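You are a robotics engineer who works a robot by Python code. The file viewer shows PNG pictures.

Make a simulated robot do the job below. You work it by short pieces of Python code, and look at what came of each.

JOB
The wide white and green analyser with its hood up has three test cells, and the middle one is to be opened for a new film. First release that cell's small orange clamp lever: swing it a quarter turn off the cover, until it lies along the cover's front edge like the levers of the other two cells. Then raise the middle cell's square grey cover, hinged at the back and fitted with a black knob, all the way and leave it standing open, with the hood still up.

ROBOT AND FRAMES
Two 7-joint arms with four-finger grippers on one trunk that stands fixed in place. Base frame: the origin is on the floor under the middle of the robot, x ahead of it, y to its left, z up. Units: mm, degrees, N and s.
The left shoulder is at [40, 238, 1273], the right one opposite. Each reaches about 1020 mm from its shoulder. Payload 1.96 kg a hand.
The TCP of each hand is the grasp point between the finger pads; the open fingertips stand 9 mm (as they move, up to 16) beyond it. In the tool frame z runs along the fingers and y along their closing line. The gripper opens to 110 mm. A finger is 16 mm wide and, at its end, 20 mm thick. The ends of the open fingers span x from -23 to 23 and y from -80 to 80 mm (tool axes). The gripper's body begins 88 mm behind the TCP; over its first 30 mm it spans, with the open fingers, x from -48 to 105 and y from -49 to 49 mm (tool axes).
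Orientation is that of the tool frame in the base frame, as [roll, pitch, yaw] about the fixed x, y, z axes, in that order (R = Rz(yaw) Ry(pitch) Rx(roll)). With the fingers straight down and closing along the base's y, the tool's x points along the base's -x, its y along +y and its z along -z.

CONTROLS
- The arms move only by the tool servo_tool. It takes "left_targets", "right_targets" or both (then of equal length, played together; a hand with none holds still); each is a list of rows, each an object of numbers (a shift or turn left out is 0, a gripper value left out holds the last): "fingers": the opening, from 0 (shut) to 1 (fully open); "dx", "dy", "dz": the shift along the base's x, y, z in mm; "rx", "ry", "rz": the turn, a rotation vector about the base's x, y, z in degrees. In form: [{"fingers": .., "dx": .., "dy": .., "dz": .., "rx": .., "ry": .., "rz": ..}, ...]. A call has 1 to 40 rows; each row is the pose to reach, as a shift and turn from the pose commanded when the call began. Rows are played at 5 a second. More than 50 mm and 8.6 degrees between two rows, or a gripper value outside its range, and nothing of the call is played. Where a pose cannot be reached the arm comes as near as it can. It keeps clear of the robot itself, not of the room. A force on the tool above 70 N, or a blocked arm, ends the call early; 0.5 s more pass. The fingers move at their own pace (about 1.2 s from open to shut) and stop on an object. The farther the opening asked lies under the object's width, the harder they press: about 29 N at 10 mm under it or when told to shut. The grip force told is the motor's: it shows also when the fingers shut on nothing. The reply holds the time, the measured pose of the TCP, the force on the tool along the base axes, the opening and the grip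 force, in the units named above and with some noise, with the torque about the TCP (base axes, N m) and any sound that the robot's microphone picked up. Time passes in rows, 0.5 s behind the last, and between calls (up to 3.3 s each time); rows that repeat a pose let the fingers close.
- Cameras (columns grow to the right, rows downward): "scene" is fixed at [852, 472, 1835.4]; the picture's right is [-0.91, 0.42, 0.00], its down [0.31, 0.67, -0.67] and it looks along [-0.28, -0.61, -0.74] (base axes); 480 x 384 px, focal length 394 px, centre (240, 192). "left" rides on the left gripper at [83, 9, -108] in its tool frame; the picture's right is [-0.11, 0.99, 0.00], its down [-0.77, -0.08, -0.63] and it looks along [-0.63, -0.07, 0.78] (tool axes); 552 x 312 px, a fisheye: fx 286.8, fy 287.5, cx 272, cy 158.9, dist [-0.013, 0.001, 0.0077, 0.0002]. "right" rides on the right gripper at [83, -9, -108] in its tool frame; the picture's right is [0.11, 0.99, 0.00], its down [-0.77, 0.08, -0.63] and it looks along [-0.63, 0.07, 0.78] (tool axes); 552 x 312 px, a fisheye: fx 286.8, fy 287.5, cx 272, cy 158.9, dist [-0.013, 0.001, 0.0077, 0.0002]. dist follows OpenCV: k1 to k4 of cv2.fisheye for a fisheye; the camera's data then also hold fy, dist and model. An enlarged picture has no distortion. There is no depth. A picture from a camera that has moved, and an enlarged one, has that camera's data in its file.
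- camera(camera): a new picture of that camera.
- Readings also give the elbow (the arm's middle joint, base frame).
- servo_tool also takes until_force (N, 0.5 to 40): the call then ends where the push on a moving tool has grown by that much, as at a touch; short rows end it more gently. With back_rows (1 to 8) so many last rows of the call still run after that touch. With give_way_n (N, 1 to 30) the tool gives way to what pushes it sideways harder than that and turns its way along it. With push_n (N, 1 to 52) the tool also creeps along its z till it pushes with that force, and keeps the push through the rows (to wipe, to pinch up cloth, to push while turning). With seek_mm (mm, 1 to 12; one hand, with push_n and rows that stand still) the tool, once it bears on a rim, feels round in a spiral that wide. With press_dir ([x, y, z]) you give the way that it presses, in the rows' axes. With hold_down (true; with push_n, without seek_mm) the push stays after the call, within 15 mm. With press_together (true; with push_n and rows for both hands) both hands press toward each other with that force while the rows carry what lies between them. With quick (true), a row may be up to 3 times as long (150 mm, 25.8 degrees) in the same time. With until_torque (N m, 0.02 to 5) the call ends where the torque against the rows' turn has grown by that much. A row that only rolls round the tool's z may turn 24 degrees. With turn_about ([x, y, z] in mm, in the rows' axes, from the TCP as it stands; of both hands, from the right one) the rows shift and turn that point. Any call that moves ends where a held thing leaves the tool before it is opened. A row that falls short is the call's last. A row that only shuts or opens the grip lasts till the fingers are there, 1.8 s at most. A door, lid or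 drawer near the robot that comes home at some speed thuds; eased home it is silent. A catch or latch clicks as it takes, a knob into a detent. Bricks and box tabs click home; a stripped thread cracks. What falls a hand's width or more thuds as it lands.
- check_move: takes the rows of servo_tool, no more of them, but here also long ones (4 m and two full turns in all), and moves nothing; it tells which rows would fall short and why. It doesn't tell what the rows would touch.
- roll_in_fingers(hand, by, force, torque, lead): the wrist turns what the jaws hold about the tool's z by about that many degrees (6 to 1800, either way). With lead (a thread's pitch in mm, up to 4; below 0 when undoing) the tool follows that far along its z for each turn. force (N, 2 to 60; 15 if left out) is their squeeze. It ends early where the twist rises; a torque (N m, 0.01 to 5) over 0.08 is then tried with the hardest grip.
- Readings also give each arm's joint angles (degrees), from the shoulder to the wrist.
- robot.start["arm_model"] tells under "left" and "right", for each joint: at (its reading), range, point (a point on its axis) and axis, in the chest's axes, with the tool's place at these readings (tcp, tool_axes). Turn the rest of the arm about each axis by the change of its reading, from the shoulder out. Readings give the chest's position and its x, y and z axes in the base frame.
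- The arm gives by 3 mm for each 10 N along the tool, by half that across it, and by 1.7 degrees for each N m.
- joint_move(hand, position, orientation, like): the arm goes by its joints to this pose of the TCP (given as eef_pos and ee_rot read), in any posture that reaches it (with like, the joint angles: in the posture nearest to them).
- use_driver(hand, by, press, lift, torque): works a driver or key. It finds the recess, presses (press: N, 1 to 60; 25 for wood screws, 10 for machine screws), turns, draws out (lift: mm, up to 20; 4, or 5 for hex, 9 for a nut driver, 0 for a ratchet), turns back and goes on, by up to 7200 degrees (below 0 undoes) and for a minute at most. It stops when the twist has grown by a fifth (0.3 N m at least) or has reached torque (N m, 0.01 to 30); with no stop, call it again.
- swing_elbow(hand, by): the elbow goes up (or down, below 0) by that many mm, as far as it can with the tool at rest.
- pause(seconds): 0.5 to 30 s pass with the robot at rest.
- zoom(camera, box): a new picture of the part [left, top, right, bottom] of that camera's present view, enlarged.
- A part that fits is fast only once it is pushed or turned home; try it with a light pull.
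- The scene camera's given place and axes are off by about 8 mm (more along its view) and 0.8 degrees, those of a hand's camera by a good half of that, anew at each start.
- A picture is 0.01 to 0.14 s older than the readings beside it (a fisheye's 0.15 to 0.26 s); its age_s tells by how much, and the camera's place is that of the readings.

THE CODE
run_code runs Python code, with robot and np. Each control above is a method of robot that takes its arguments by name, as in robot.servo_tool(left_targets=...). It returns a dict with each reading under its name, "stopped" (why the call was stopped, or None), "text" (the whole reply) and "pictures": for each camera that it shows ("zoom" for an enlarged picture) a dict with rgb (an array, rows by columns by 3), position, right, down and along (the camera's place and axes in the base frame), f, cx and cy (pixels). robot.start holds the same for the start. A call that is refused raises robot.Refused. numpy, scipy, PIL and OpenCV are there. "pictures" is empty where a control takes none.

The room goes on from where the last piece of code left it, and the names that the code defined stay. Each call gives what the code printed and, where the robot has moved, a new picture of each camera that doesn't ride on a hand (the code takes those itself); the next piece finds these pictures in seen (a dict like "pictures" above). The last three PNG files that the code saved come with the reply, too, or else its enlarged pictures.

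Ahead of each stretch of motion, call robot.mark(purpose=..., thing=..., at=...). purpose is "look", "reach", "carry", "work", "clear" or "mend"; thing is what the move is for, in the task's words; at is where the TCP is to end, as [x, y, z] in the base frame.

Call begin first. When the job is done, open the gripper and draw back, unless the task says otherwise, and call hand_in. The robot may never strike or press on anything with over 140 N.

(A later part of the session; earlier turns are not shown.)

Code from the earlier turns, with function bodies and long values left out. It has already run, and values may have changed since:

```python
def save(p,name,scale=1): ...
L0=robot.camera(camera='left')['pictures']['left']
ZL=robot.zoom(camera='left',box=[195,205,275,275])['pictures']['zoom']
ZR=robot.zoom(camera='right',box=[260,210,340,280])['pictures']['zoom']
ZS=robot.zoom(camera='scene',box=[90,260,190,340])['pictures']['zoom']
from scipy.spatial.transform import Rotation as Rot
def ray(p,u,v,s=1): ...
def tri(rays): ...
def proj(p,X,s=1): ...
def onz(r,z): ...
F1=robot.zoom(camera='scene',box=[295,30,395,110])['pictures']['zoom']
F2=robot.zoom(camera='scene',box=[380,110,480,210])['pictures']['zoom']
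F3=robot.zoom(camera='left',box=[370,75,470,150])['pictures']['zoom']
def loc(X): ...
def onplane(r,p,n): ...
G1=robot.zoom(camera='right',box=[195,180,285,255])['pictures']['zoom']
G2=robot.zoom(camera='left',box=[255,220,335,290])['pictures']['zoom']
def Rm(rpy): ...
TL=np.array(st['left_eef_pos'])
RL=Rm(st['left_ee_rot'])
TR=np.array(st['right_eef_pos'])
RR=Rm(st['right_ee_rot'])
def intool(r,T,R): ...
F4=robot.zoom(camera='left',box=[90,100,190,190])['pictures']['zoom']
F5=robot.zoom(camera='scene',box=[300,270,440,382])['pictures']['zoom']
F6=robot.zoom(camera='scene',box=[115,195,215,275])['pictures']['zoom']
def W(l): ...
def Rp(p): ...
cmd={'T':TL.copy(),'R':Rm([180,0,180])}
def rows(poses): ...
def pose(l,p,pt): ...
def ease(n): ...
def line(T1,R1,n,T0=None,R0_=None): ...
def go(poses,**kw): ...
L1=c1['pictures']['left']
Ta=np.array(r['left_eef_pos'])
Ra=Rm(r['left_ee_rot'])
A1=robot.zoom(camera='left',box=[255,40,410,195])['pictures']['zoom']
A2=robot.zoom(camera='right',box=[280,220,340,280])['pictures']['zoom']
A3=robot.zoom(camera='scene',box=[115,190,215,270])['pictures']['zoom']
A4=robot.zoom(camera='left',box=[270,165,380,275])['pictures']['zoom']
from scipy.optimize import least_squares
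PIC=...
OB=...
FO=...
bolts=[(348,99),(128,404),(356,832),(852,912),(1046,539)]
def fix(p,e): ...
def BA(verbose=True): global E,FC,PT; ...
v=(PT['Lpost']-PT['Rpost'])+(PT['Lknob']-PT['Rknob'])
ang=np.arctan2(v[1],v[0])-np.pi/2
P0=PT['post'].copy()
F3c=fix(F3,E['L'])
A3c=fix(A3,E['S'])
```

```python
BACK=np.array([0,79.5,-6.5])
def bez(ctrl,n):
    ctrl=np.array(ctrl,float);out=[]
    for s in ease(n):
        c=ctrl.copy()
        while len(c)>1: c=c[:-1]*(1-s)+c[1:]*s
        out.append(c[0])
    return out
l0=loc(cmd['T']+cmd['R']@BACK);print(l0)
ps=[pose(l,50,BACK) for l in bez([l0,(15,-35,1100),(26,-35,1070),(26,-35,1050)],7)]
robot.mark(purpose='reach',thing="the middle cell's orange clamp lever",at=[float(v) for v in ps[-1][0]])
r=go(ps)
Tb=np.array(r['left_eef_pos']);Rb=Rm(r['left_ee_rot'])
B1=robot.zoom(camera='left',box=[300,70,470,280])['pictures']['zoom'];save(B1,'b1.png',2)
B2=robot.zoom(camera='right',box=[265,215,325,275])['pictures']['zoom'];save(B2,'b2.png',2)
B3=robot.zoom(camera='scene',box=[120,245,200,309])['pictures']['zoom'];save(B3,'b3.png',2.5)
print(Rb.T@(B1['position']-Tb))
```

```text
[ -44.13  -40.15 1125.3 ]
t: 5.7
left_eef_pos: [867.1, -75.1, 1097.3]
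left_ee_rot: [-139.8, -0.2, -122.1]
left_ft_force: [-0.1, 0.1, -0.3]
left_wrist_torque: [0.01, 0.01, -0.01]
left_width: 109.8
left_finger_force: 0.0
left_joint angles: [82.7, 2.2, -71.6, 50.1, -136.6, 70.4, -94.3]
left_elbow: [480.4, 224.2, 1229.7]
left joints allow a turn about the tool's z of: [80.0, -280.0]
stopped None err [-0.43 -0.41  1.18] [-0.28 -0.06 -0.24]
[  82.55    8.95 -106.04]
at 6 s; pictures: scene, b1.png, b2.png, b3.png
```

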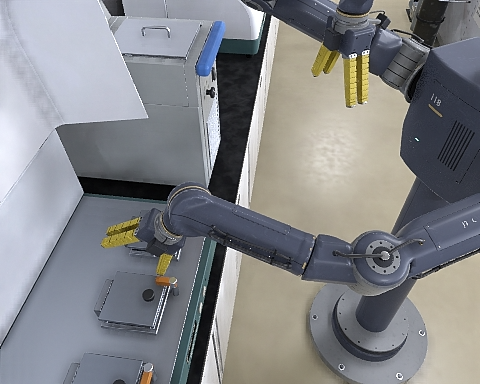

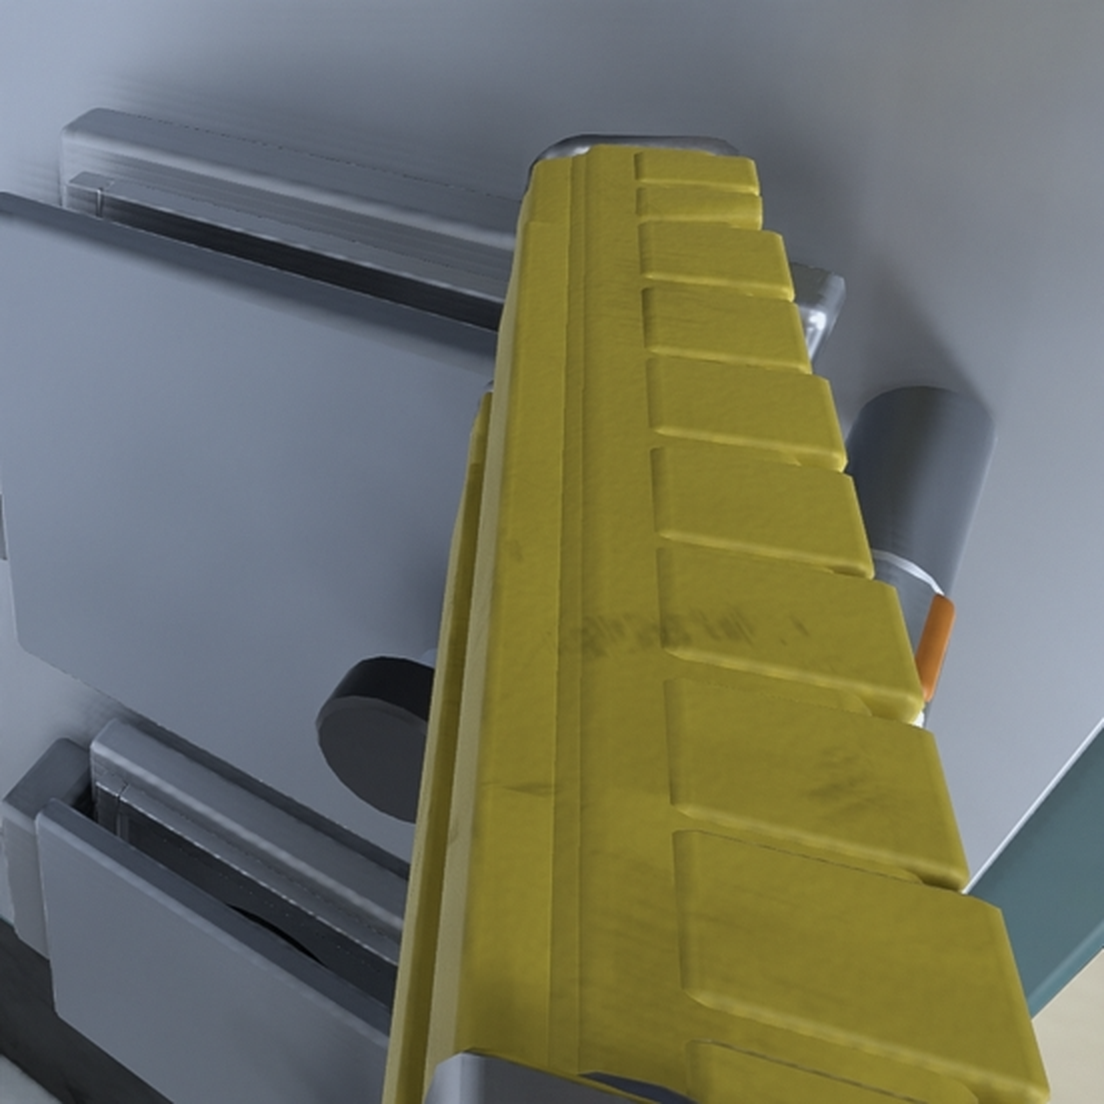

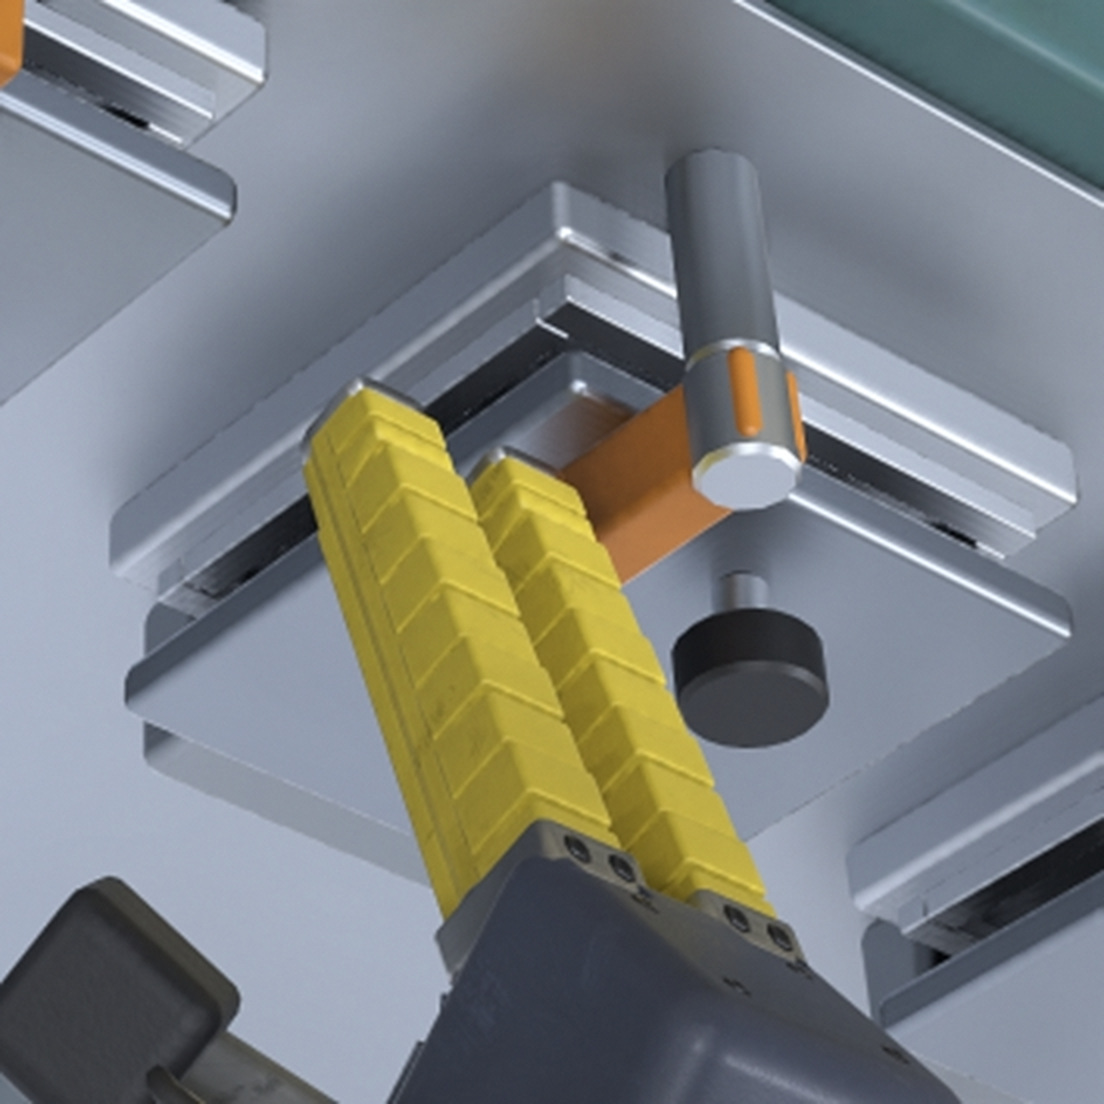

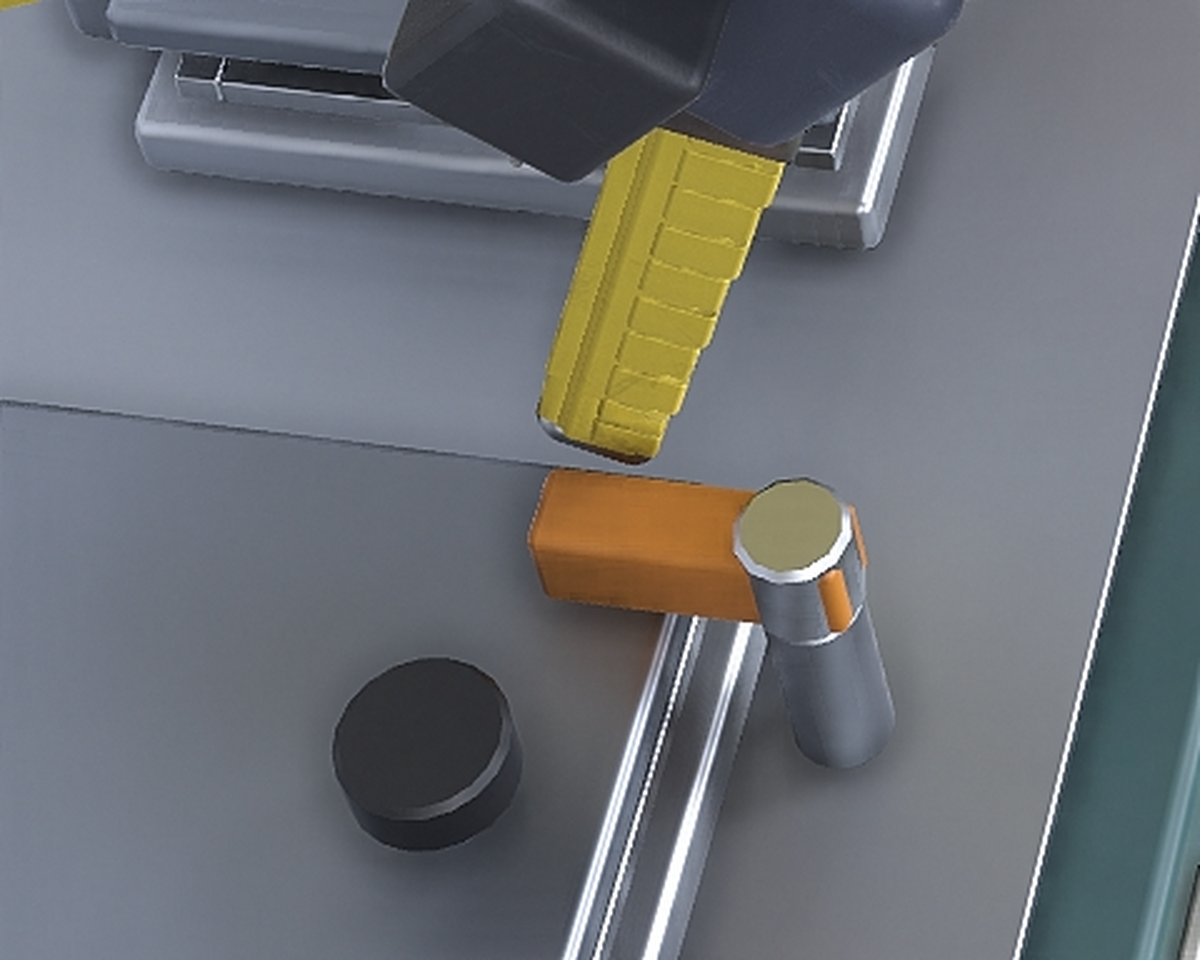

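```python
x,e=tri([ray(fix(B2,E['R']),578,490,2),ray(fix(B3,E['S']),655,455,2.5)]);print(loc(x),e)
CAM=RL.T@(L0['position']-TL);CR=RL.T@np.column_stack([L0['right'],L0['down'],L0['along']])
def toolfromcam(p):
    R=np.column_stack([p['right'],p['down'],p['along']])@CR.T;return p['position']-R@CAM,R
T,R=toolfromcam(B1);print(loc(T+R@[-22.6,79.5,-6.5]),loc(cmd['T']+cmd['R']@[-22.6,79.5,-6.5]))
def corner(th,r=23.5):
    t=np.radians(th);return np.array([r*np.cos(t)+6.4*np.sin(t),r*np.sin(t)-6.4*np.cos(t)])
for th in range(0,91,10): print(th,corner(th)+[2.3,-22.6])
```

```text
[  25.37  -12.85 1052.54] [0.0, 0.0]
[  26.91  -12.24 1049.77] [  26.   -12.4 1050. ]
0 [ 25.8 -29. ]
10 [ 26.55 -24.82]
20 [ 26.57 -20.58]
30 [ 25.85 -16.39]
40 [ 24.42 -12.4 ]
50 [22.31 -8.71]
60 [19.59 -5.45]
70 [16.35 -2.71]
80 [12.68 -0.57]
90 [8.7 0.9]
at 6 s; pictures: none, as the robot has not moved
```

```python
ls=[(26,-32,1049)]+[(*(corner(th)+[2.4,-22.6]),1048.5) for th in range(0,91,10)]
ps=[pose(l,50,BACK) for l in ls]
robot.mark(purpose='work',thing="the middle cell's orange clamp lever",at=[float(v) for v in ps[-1][0]])
r=go(ps,until_force=20)
C1=robot.zoom(camera='left',box=[300,70,470,280])['pictures']['zoom'];save(C1,'c1.png',2)
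C2=robot.zoom(camera='right',box=[275,215,335,275])['pictures']['zoom'];save(C2,'c2.png',2)
C3=robot.zoom(camera='scene',box=[120,255,200,319])['pictures']['zoom'];save(C3,'c3.png',2.5)
```

```text
t: 8.3
left_eef_pos: [872.9, -34.4, 1094.8]
left_ee_rot: [-139.5, 0.2, -122.1]
left_ft_force: [4.5, -1.4, -0.8]
left_wrist_torque: [-0.01, -0.23, -0.18]
left_width: 109.0
left_finger_force: 0.0
left_joint angles: [81.6, 6.4, -70.2, 53.5, -136.8, 71.0, -96.1]
left_elbow: [480.6, 256.7, 1217.9]
left joints allow a turn about the tool's z of: [80.0, -280.0]
stopped None err [1.03 0.72 0.18] [-0.1  -0.53 -0.24]
at 8 s; pictures: scene, c1.png, c2.png, c3.png
```

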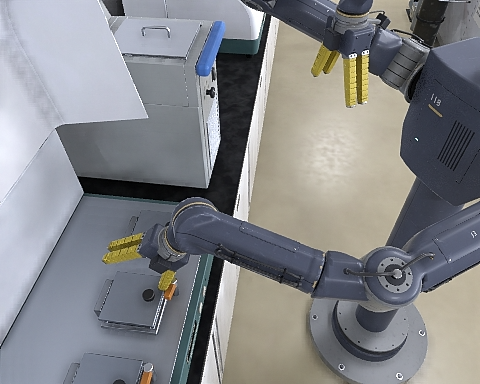

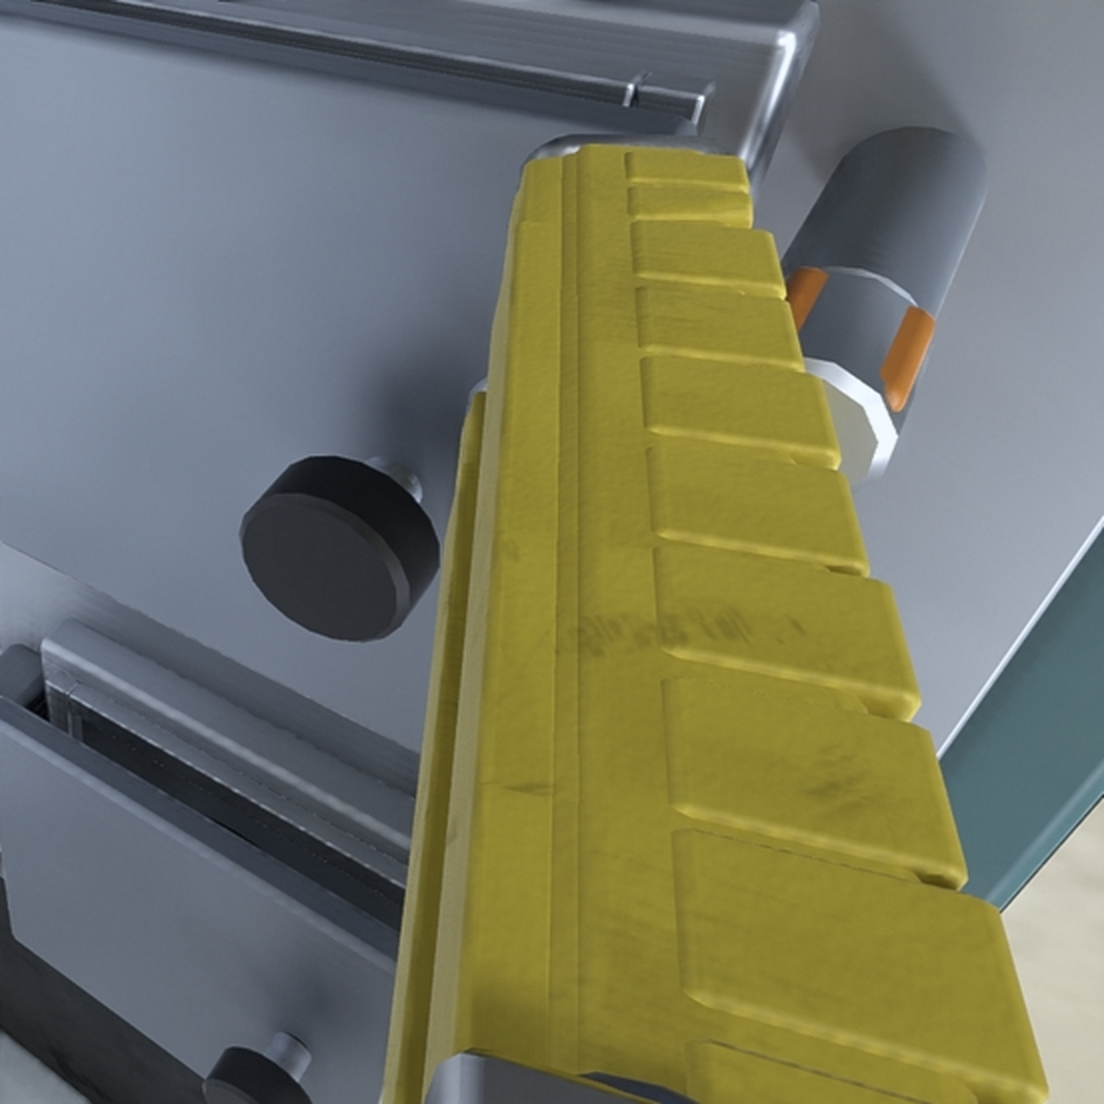

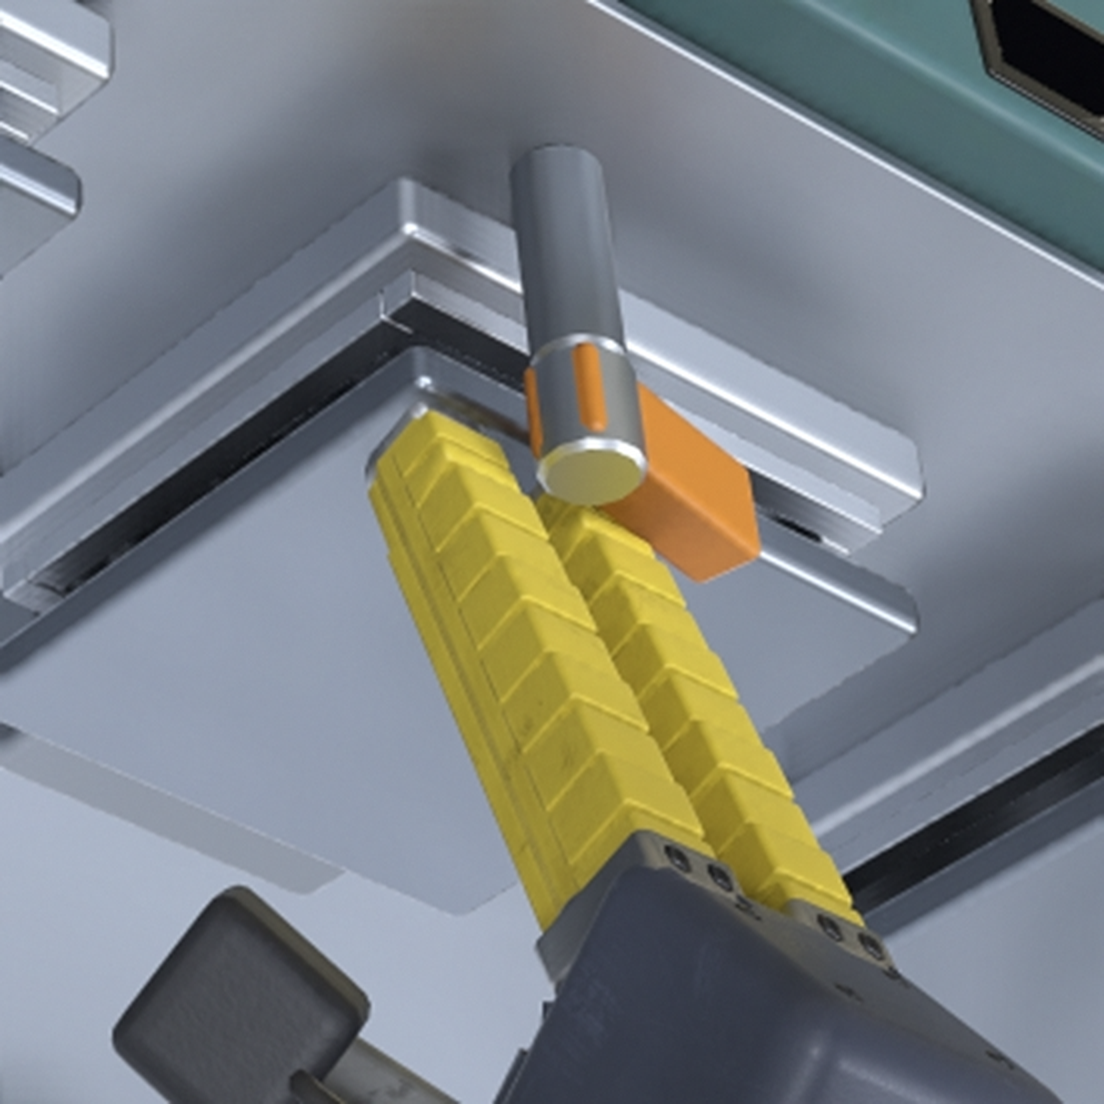

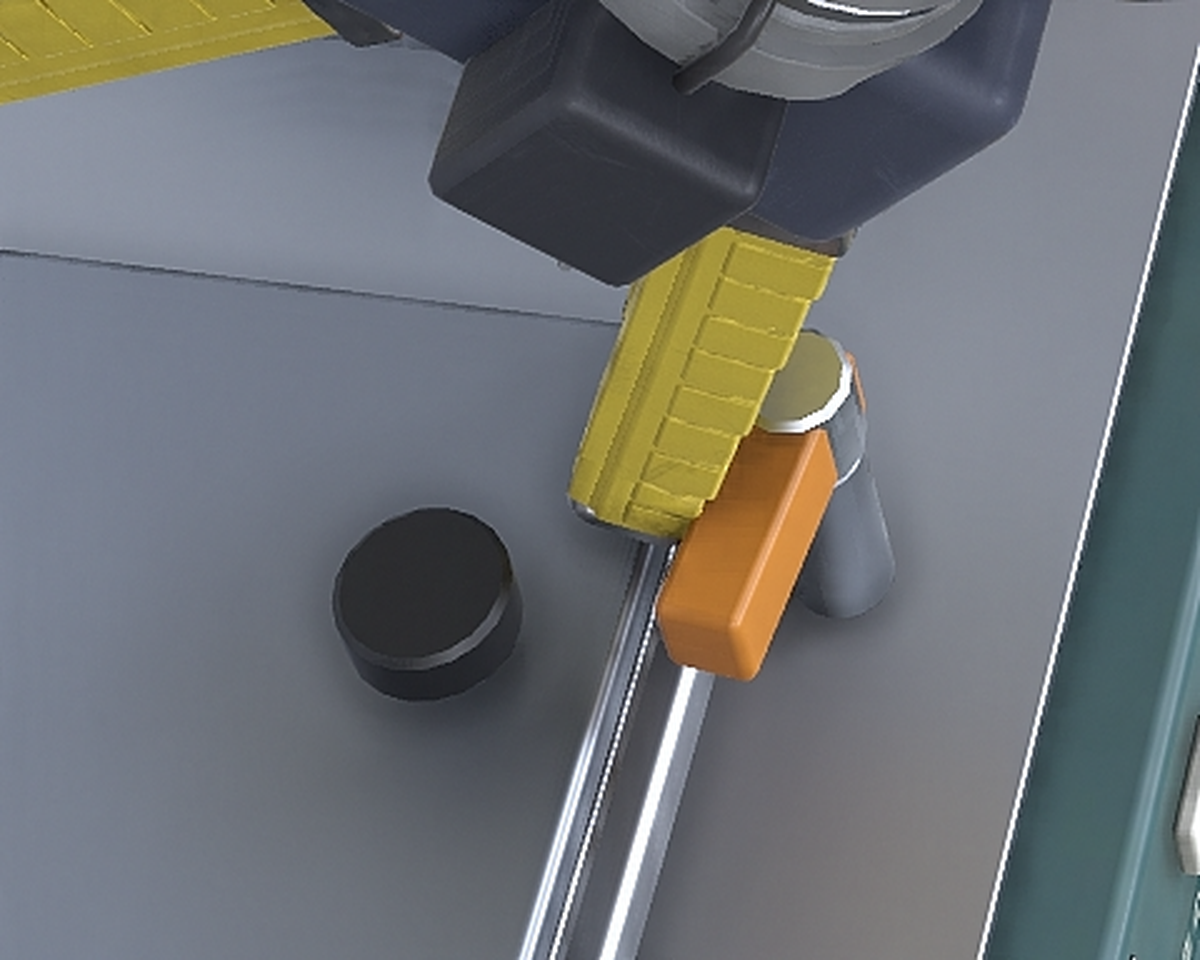

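```python
C2=robot.zoom(camera='right',box=[275,215,335,275])['pictures']['zoom']
C3=robot.zoom(camera='scene',box=[120,255,200,319])['pictures']['zoom']
C2c=fix(C2,E['R']);C3c=fix(C3,E['S'])
q=[]
for u,v in (((702,583),(659,606)),((759,553),(736,625))):
    x,e=tri([ray(C2c,*u,2),ray(C3c,*v,2.5)]);print(loc(x),e);q.append(loc(x))
m=np.mean(q,0);print(np.degrees(np.arctan2(m[1],m[0])))
q=[]
for u,v in (((766,531),(847,386)),((806,495),(906,392))):
    x,e=tri([ray(fix(G1,E['R']),*u,2),ray(fix(F6,E['S']),*v,2.5)]);q.append(loc(x)-loc(PT['Rpost']))
m=np.mean(q,0);print('right cell',m,np.degrees(np.arctan2(m[1],m[0])))
T,R=toolfromcam(C1)
for xx in (22.6,7,-7,-22.6):
    X=T+R@[xx,79.2,-6.5];print(loc(X),proj(C2c,X,2),proj(C3c,X,2.5))
```

```text
[  11.39   37.16 1056.77] [1.1, 1.1]
[  -0.46   38.61 1056.67] [1.1, 1.1]
81.79240081596258
right cell [ 0.2  38.99 -2.84] 89.70461670651358
[  10.08  -21.32 1048.48] [444.87 401.1 ] [770.48 281.9 ]
[  10.15   -5.72 1048.57] [516.2  437.48] [744.14 371.39]
[  10.2     8.28 1048.65] [579.11 469.57] [719.97 453.51]
[  10.27   23.88 1048.74] [648.03 504.72] [692.42 547.1 ]
at 8 s; pictures: 039_zoom.png, 040_zoom.png
```

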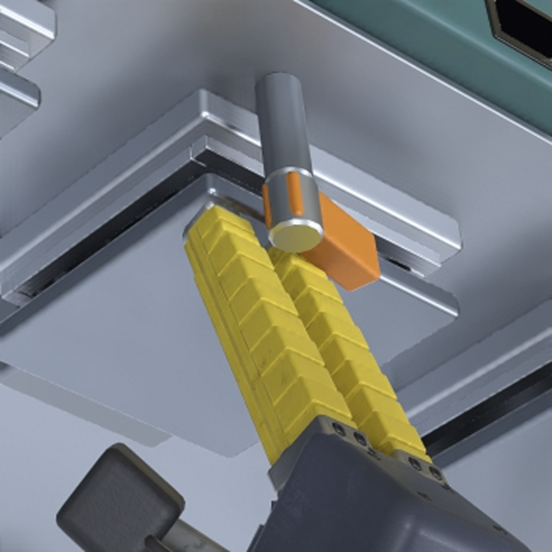

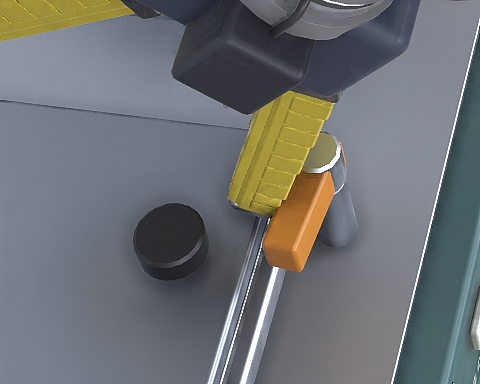

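```python
ps=[pose(l,50,BACK) for l in [(6.6,0.9,1048.5),(4.6,0.8,1048.5)]]
robot.mark(purpose='work',thing="the middle cell's orange clamp lever",at=[float(v) for v in ps[-1][0]])
r=go(ps,until_force=12)
C1=robot.zoom(camera='left',box=[300,70,470,280])['pictures']['zoom']
C2=robot.zoom(camera='right',box=[275,215,335,275])['pictures']['zoom'];save(C2,'c2.png',2)
C3=robot.zoom(camera='scene',box=[120,255,200,319])['pictures']['zoom'];save(C3,'c3.png',2.5)
```

```text
t: 9.1
left_eef_pos: [870.6, -33.6, 1095.3]
left_ee_rot: [-139.3, 0.3, -122.2]
left_ft_force: [8.0, -1.8, -0.9]
left_wrist_torque: [-0.13, -0.37, -0.3]
left_width: 108.6
left_finger_force: 0.0
left_joint angles: [81.5, 7.0, -70.3, 54.6, -137.0, 71.0, -95.7]
left_elbow: [481.3, 259.8, 1219.8]
left joints allow a turn about the tool's z of: [80.0, -280.0]
stopped None err [ 2.35 -0.61  0.68] [-0.12 -0.75 -0.34]
at 9 s; pictures: scene, c2.png, c3.png
```

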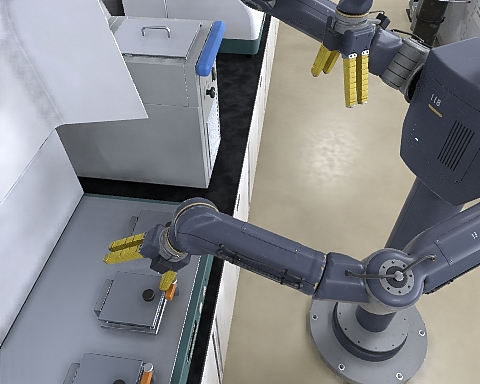

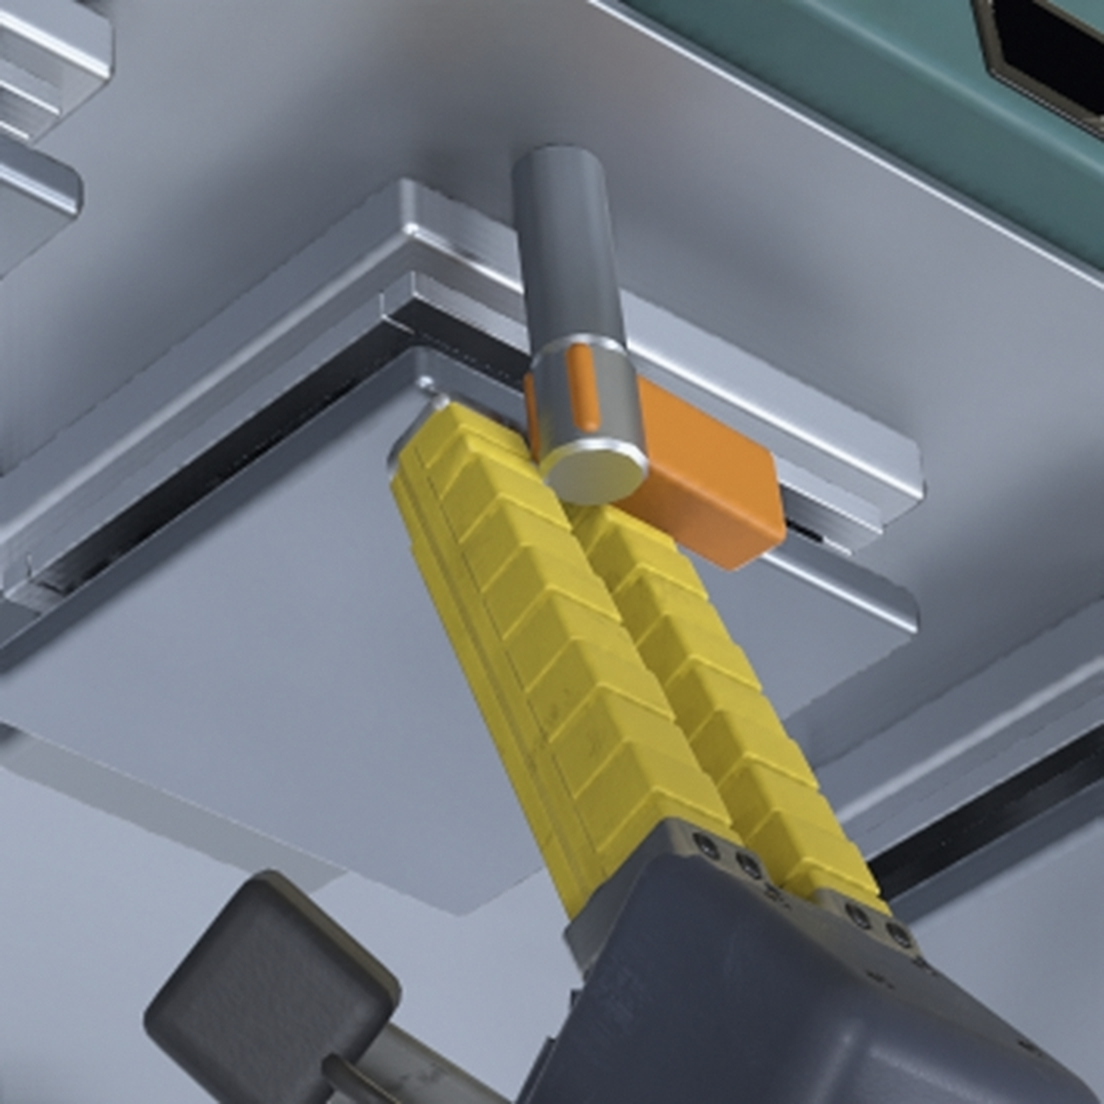

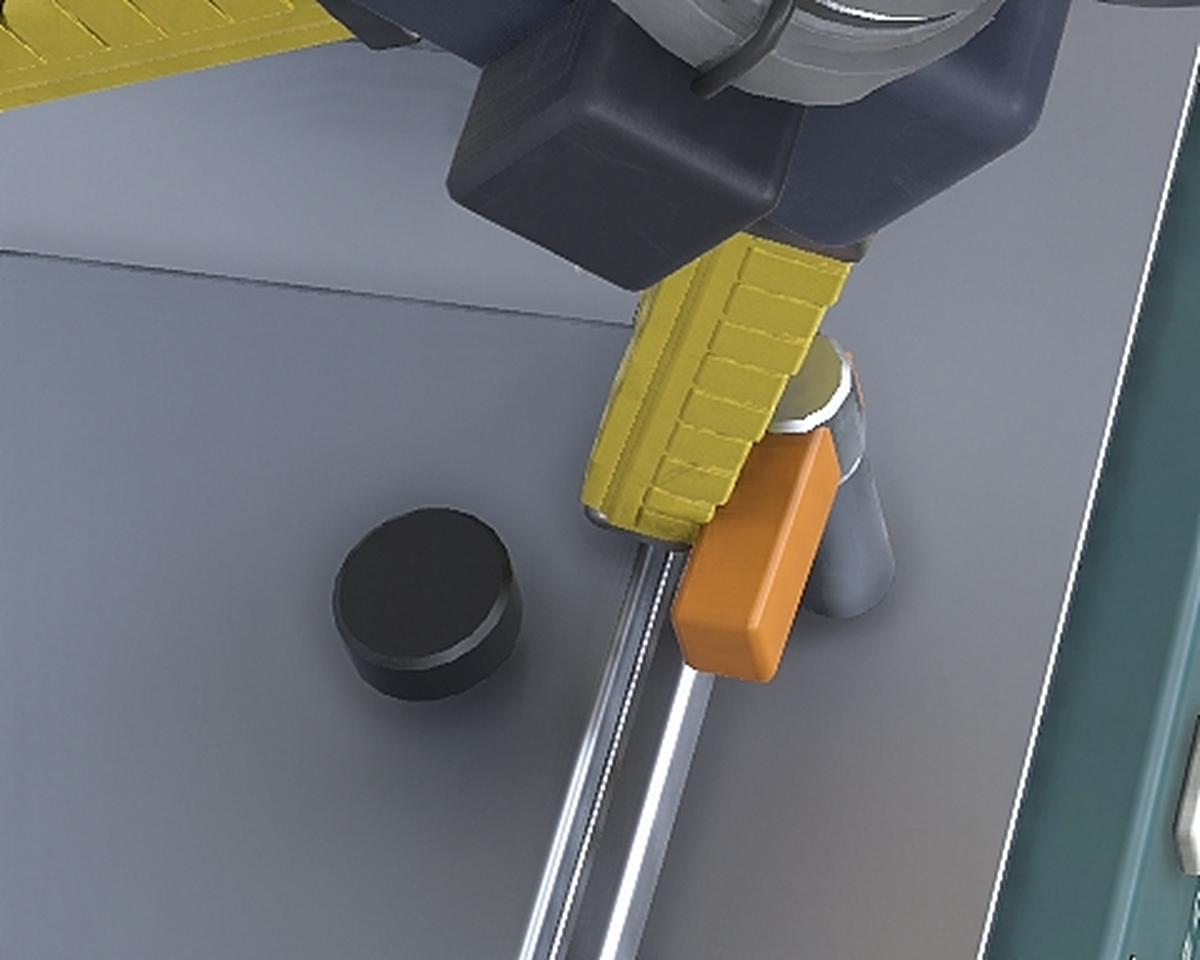

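```python
C2c=fix(C2,E['R']);C3c=fix(C3,E['S'])
def levang(pic,uvs,s):
    q=[loc(onz(ray(pic,*uv,s),1056.7)) for uv in uvs];m=np.mean(q,0);return m,np.degrees(np.arctan2(m[1],m[0]))
print(levang(C2c,[(732,572),(785,540)],2),loc(onz(ray(C2c,592,474,2),1059.3)))
print(levang(C3c,[(673,612),(756,628)],2.5))
C2n=robot.zoom(camera='right',box=[275,215,335,275])['pictures']['zoom'];save(C2n,'c2.png',2)
C3n=robot.zoom(camera='scene',box=[120,255,200,319])['pictures']['zoom'];save(C3n,'c3.png',2.5)
```

```text
(array([   1.84,   39.02, 1056.7 ]), np.float64(87.30707944702434)) [  -0.57   -0.96 1059.3 ]
(array([   1.82,   38.86, 1056.7 ]), np.float64(87.31498193240475))
at 9 s; pictures: c2.png, c3.png
```

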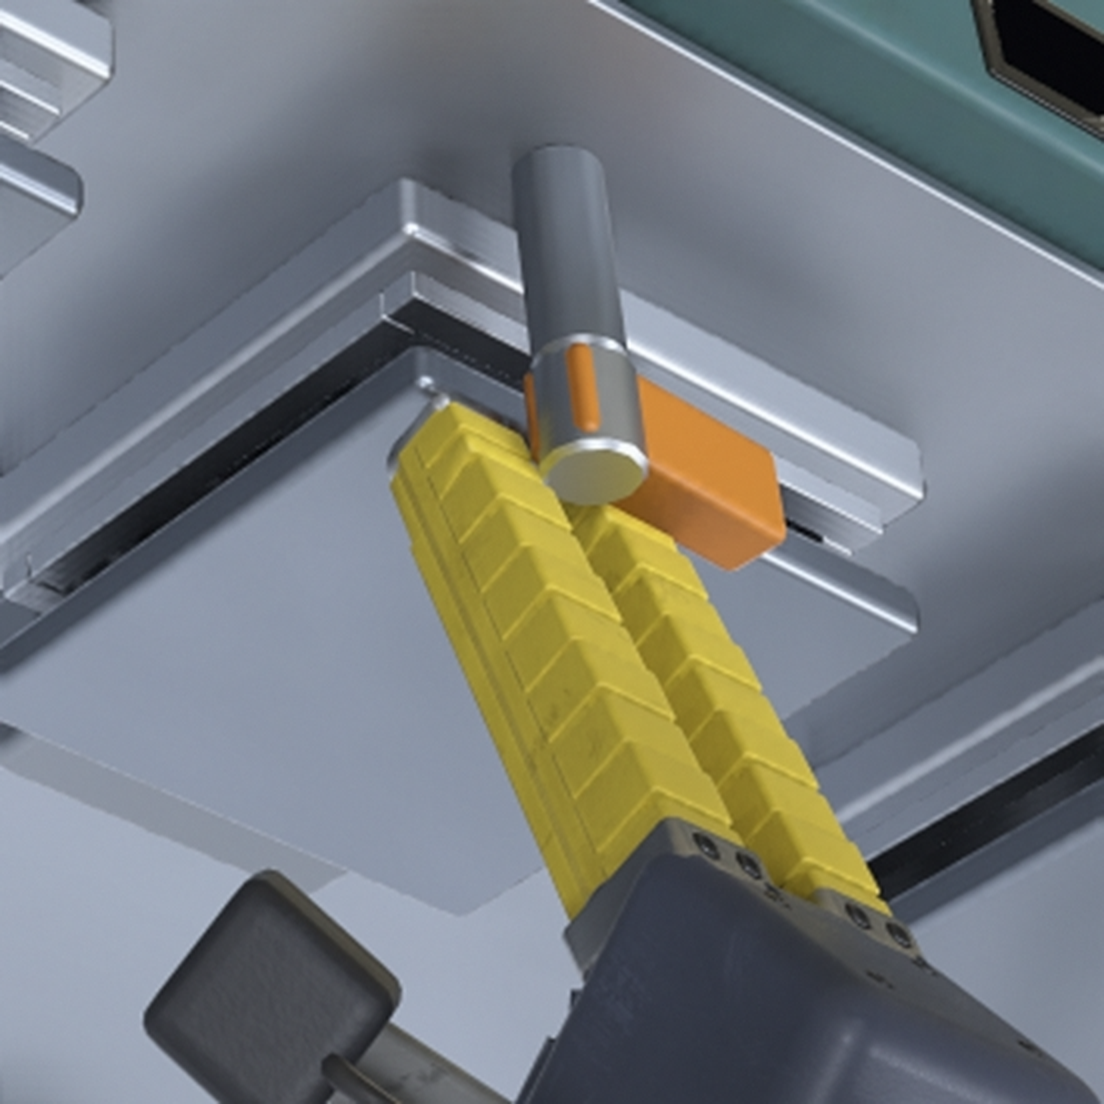

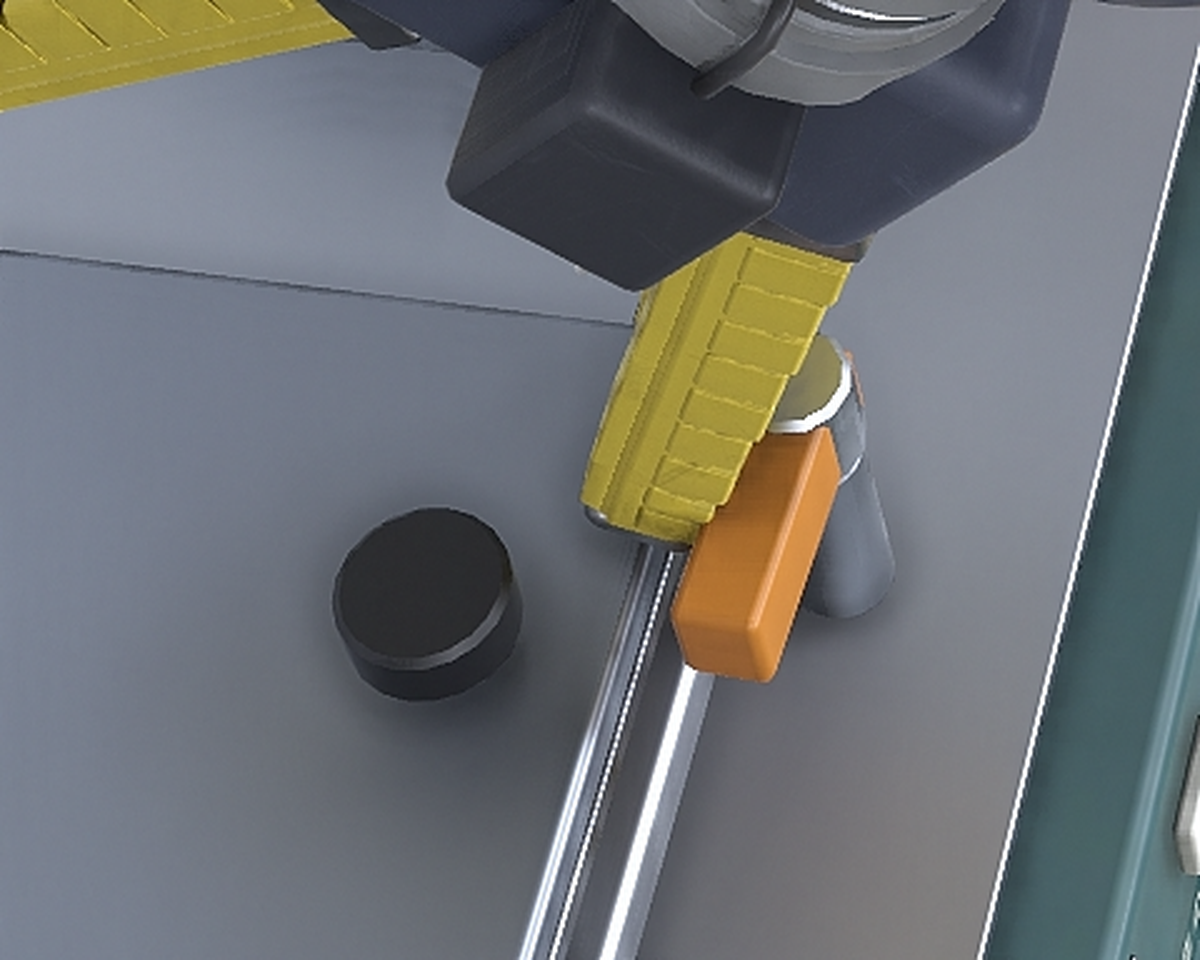

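```python
def yawabout(T,R,c,deg):
    Q=Rot.from_rotvec([0,0,deg],degrees=True).as_matrix();return c+Q@(T-c),Q@R
ps=[yawabout(cmd['T'],cmd['R'],P0,d) for d in (2,4)]
robot.mark(purpose='work',thing="the middle cell's orange clamp lever",at=[float(v) for v in ps[-1][0]])
r=go(ps,until_force=10)
C2=robot.zoom(camera='right',box=[275,215,335,275])['pictures']['zoom'];save(C2,'c2.png',2)
C3=robot.zoom(camera='scene',box=[120,255,200,319])['pictures']['zoom'];save(C3,'c3.png',2.5)
```

```text
t: 9.9
left_eef_pos: [872.0, -29.7, 1094.9]
left_ee_rot: [-138.9, 0.1, -118.6]
left_ft_force: [8.7, -4.1, 1.1]
left_wrist_torque: [-0.07, -0.39, -0.22]
left_width: 107.4
left_finger_force: 0.1
left_joint angles: [81.5, 7.2, -70.9, 55.6, -139.8, 71.4, -90.5]
left_elbow: [483.2, 262.1, 1218.1]
left joints allow a turn about the tool's z of: [90.0, -270.0]
stopped None err [ 1.38 -0.96  0.28] [-0.43 -1.02 -0.74]
at 10 s; pictures: scene, c2.png, c3.png
```

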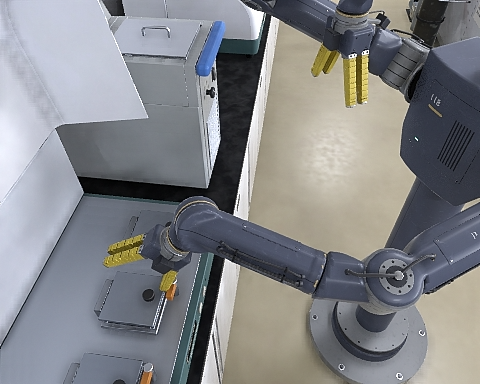

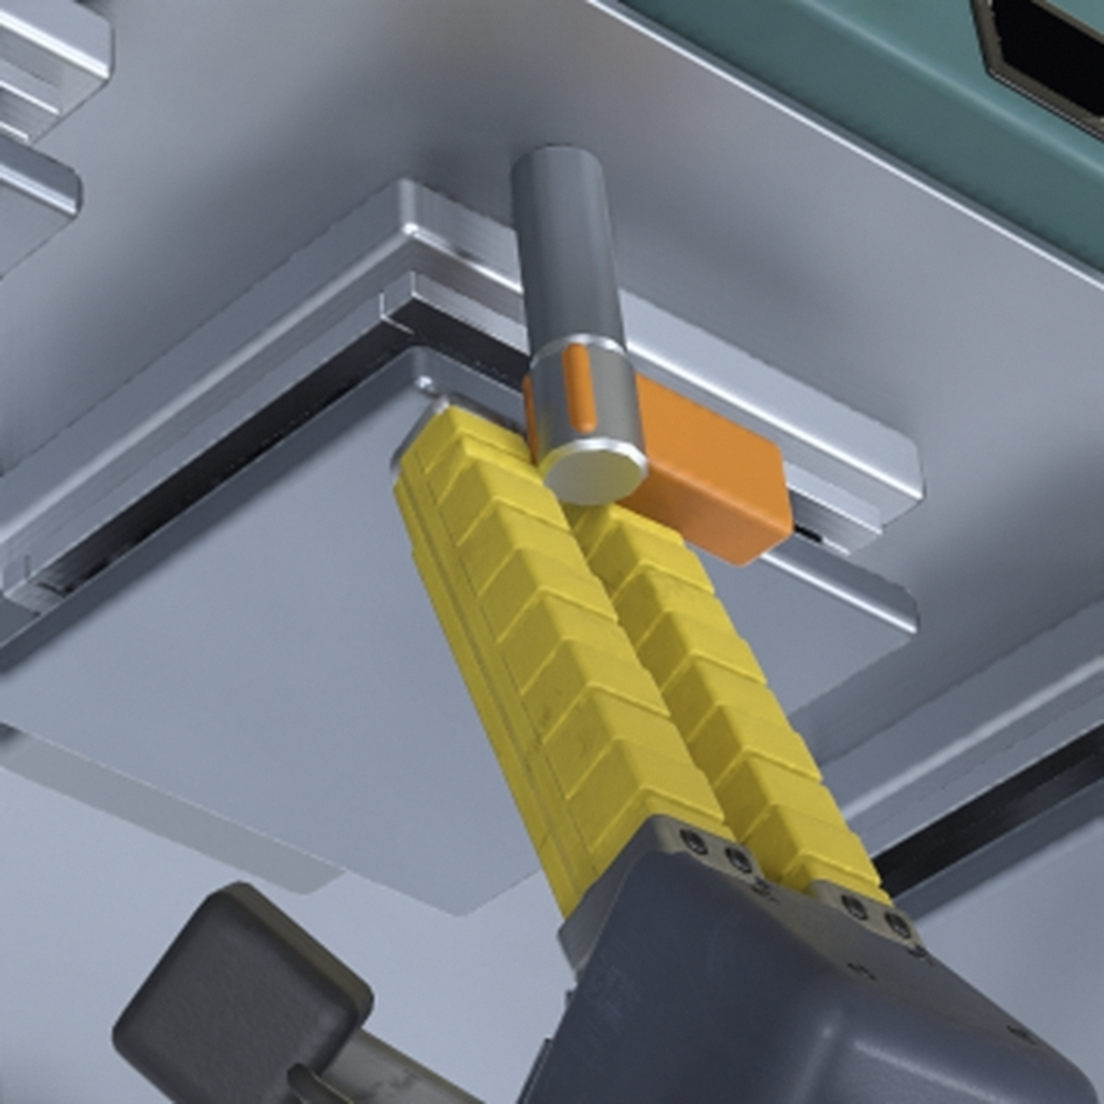

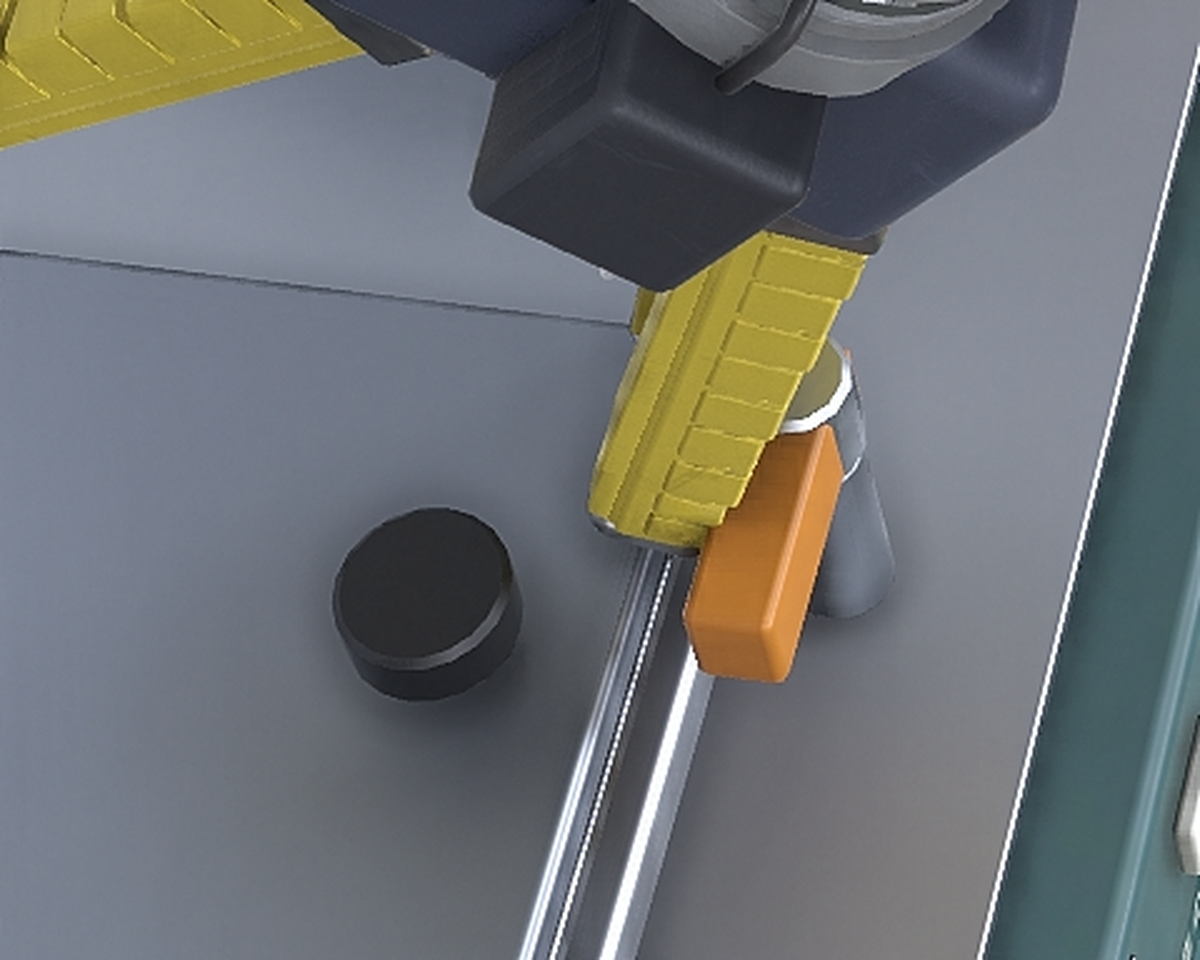

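```python
print(levang(fix(C2,E['R']),[(742,567),(794,531)],2),levang(fix(C3,E['S']),[(684,618),(769,628)],2.5))
from scipy.interpolate import PchipInterpolator,CubicSpline
CO=np.array([0,79.5,-0.7]);CI=np.array([0,66,3.5])
l0=loc(cmd['T']+cmd['R']@CO);print(l0)
Tf,Rf=pose((9,72,1025),8,CI);lf=loc(Tf+Rf@CO);print(lf)
K=np.array([[*l0,50,4],[15,2,1050,49,3.5],[16,14,1069,42,2],[11,42,1077,31,1],[4,68,1066,20,0],[0,72,1036,11,0],[*lf,8,0]])
tk=[0,1.3,3.3,5.5,7.7,10,13]
sp=PchipInterpolator(tk,K)
ps=[]
for t in range(1,14):
    k=sp(t);T,R=pose(k[:3],k[3],CO);ps.append(yawabout(T,R,W(k[:3]),k[4]));print(k)
ck=robot.check_move(left_targets=rows(ps))['text'];print(ck)
if 'every row' in ck:
    robot.mark(purpose='reach',thing="the middle cell's square grey cover",at=[float(v) for v in ps[-1][0]])
    r=go(ps)
```

```text
(array([  -0.72,   38.91, 1056.7 ]), np.float64(91.05305557133269)) (array([  -0.03,   39.09, 1056.7 ]), np.float64(90.04312290324107))
[   8.25    1.38 1044.06]
[   2.96   72.   1012.22]
[  14.29    1.77 1048.27   49.35    3.64]
[  15.57    4.34 1056.29   47.32    3.02]
[  15.98   11.55 1066.93   43.27    2.2 ]
[  15.21   21.48 1072.64   38.79    1.64]
[  12.45   35.37 1076.41   33.58    1.22]
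[   9.49   48.81 1076.19   28.45    0.73]
[   6.01   62.65 1070.98   23.3     0.17]
[   3.3    68.88 1063.31   18.64    0.  ]
[   1.06   71.14 1049.5    14.07    0.  ]
[   0.   72. 1036.   11.    0.]
[   0.21   72.   1026.52    9.5     0.  ]
[   1.07   72.   1018.4     8.41    0.  ]
[   2.96   72.   1012.22    8.      0.  ]
every row is in reach
t: 13.0
left_eef_pos: [857.9, 59.7, 1089.3]
left_ee_rot: [-97.9, -0.1, -121.9]
left_ft_force: [0.0, -0.4, -0.7]
left_wrist_torque: [-0.02, -0.06, -0.04]
left_width: 109.9
left_finger_force: 0.0
left_joint angles: [55.2, 22.0, -50.5, 80.1, -157.7, 28.9, -74.7]
left_elbow: [397.6, 380.6, 1050.4]
left joints allow a turn about the tool's z of: [110.0, -320.0]
stopped None err [-1.25  3.21 -1.54] [-0.14 -0.03 -0.04]
at 13 s; pictures: scene
```

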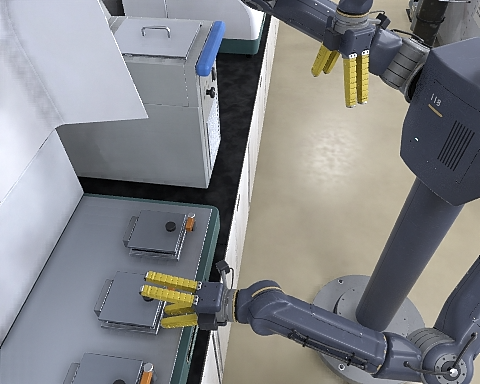

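```python
D1=robot.zoom(camera='left',box=[280,0,480,220])['pictures']['zoom'];save(D1,'d1.png',2)
D2=robot.zoom(camera='right',box=[290,215,350,275])['pictures']['zoom'];save(D2,'d2.png',2)
D3=robot.zoom(camera='scene',box=[120,280,200,344])['pictures']['zoom'];save(D3,'d3.png',2.5)
```

```text
at 13 s; pictures: d1.png, d2.png, d3.png
```

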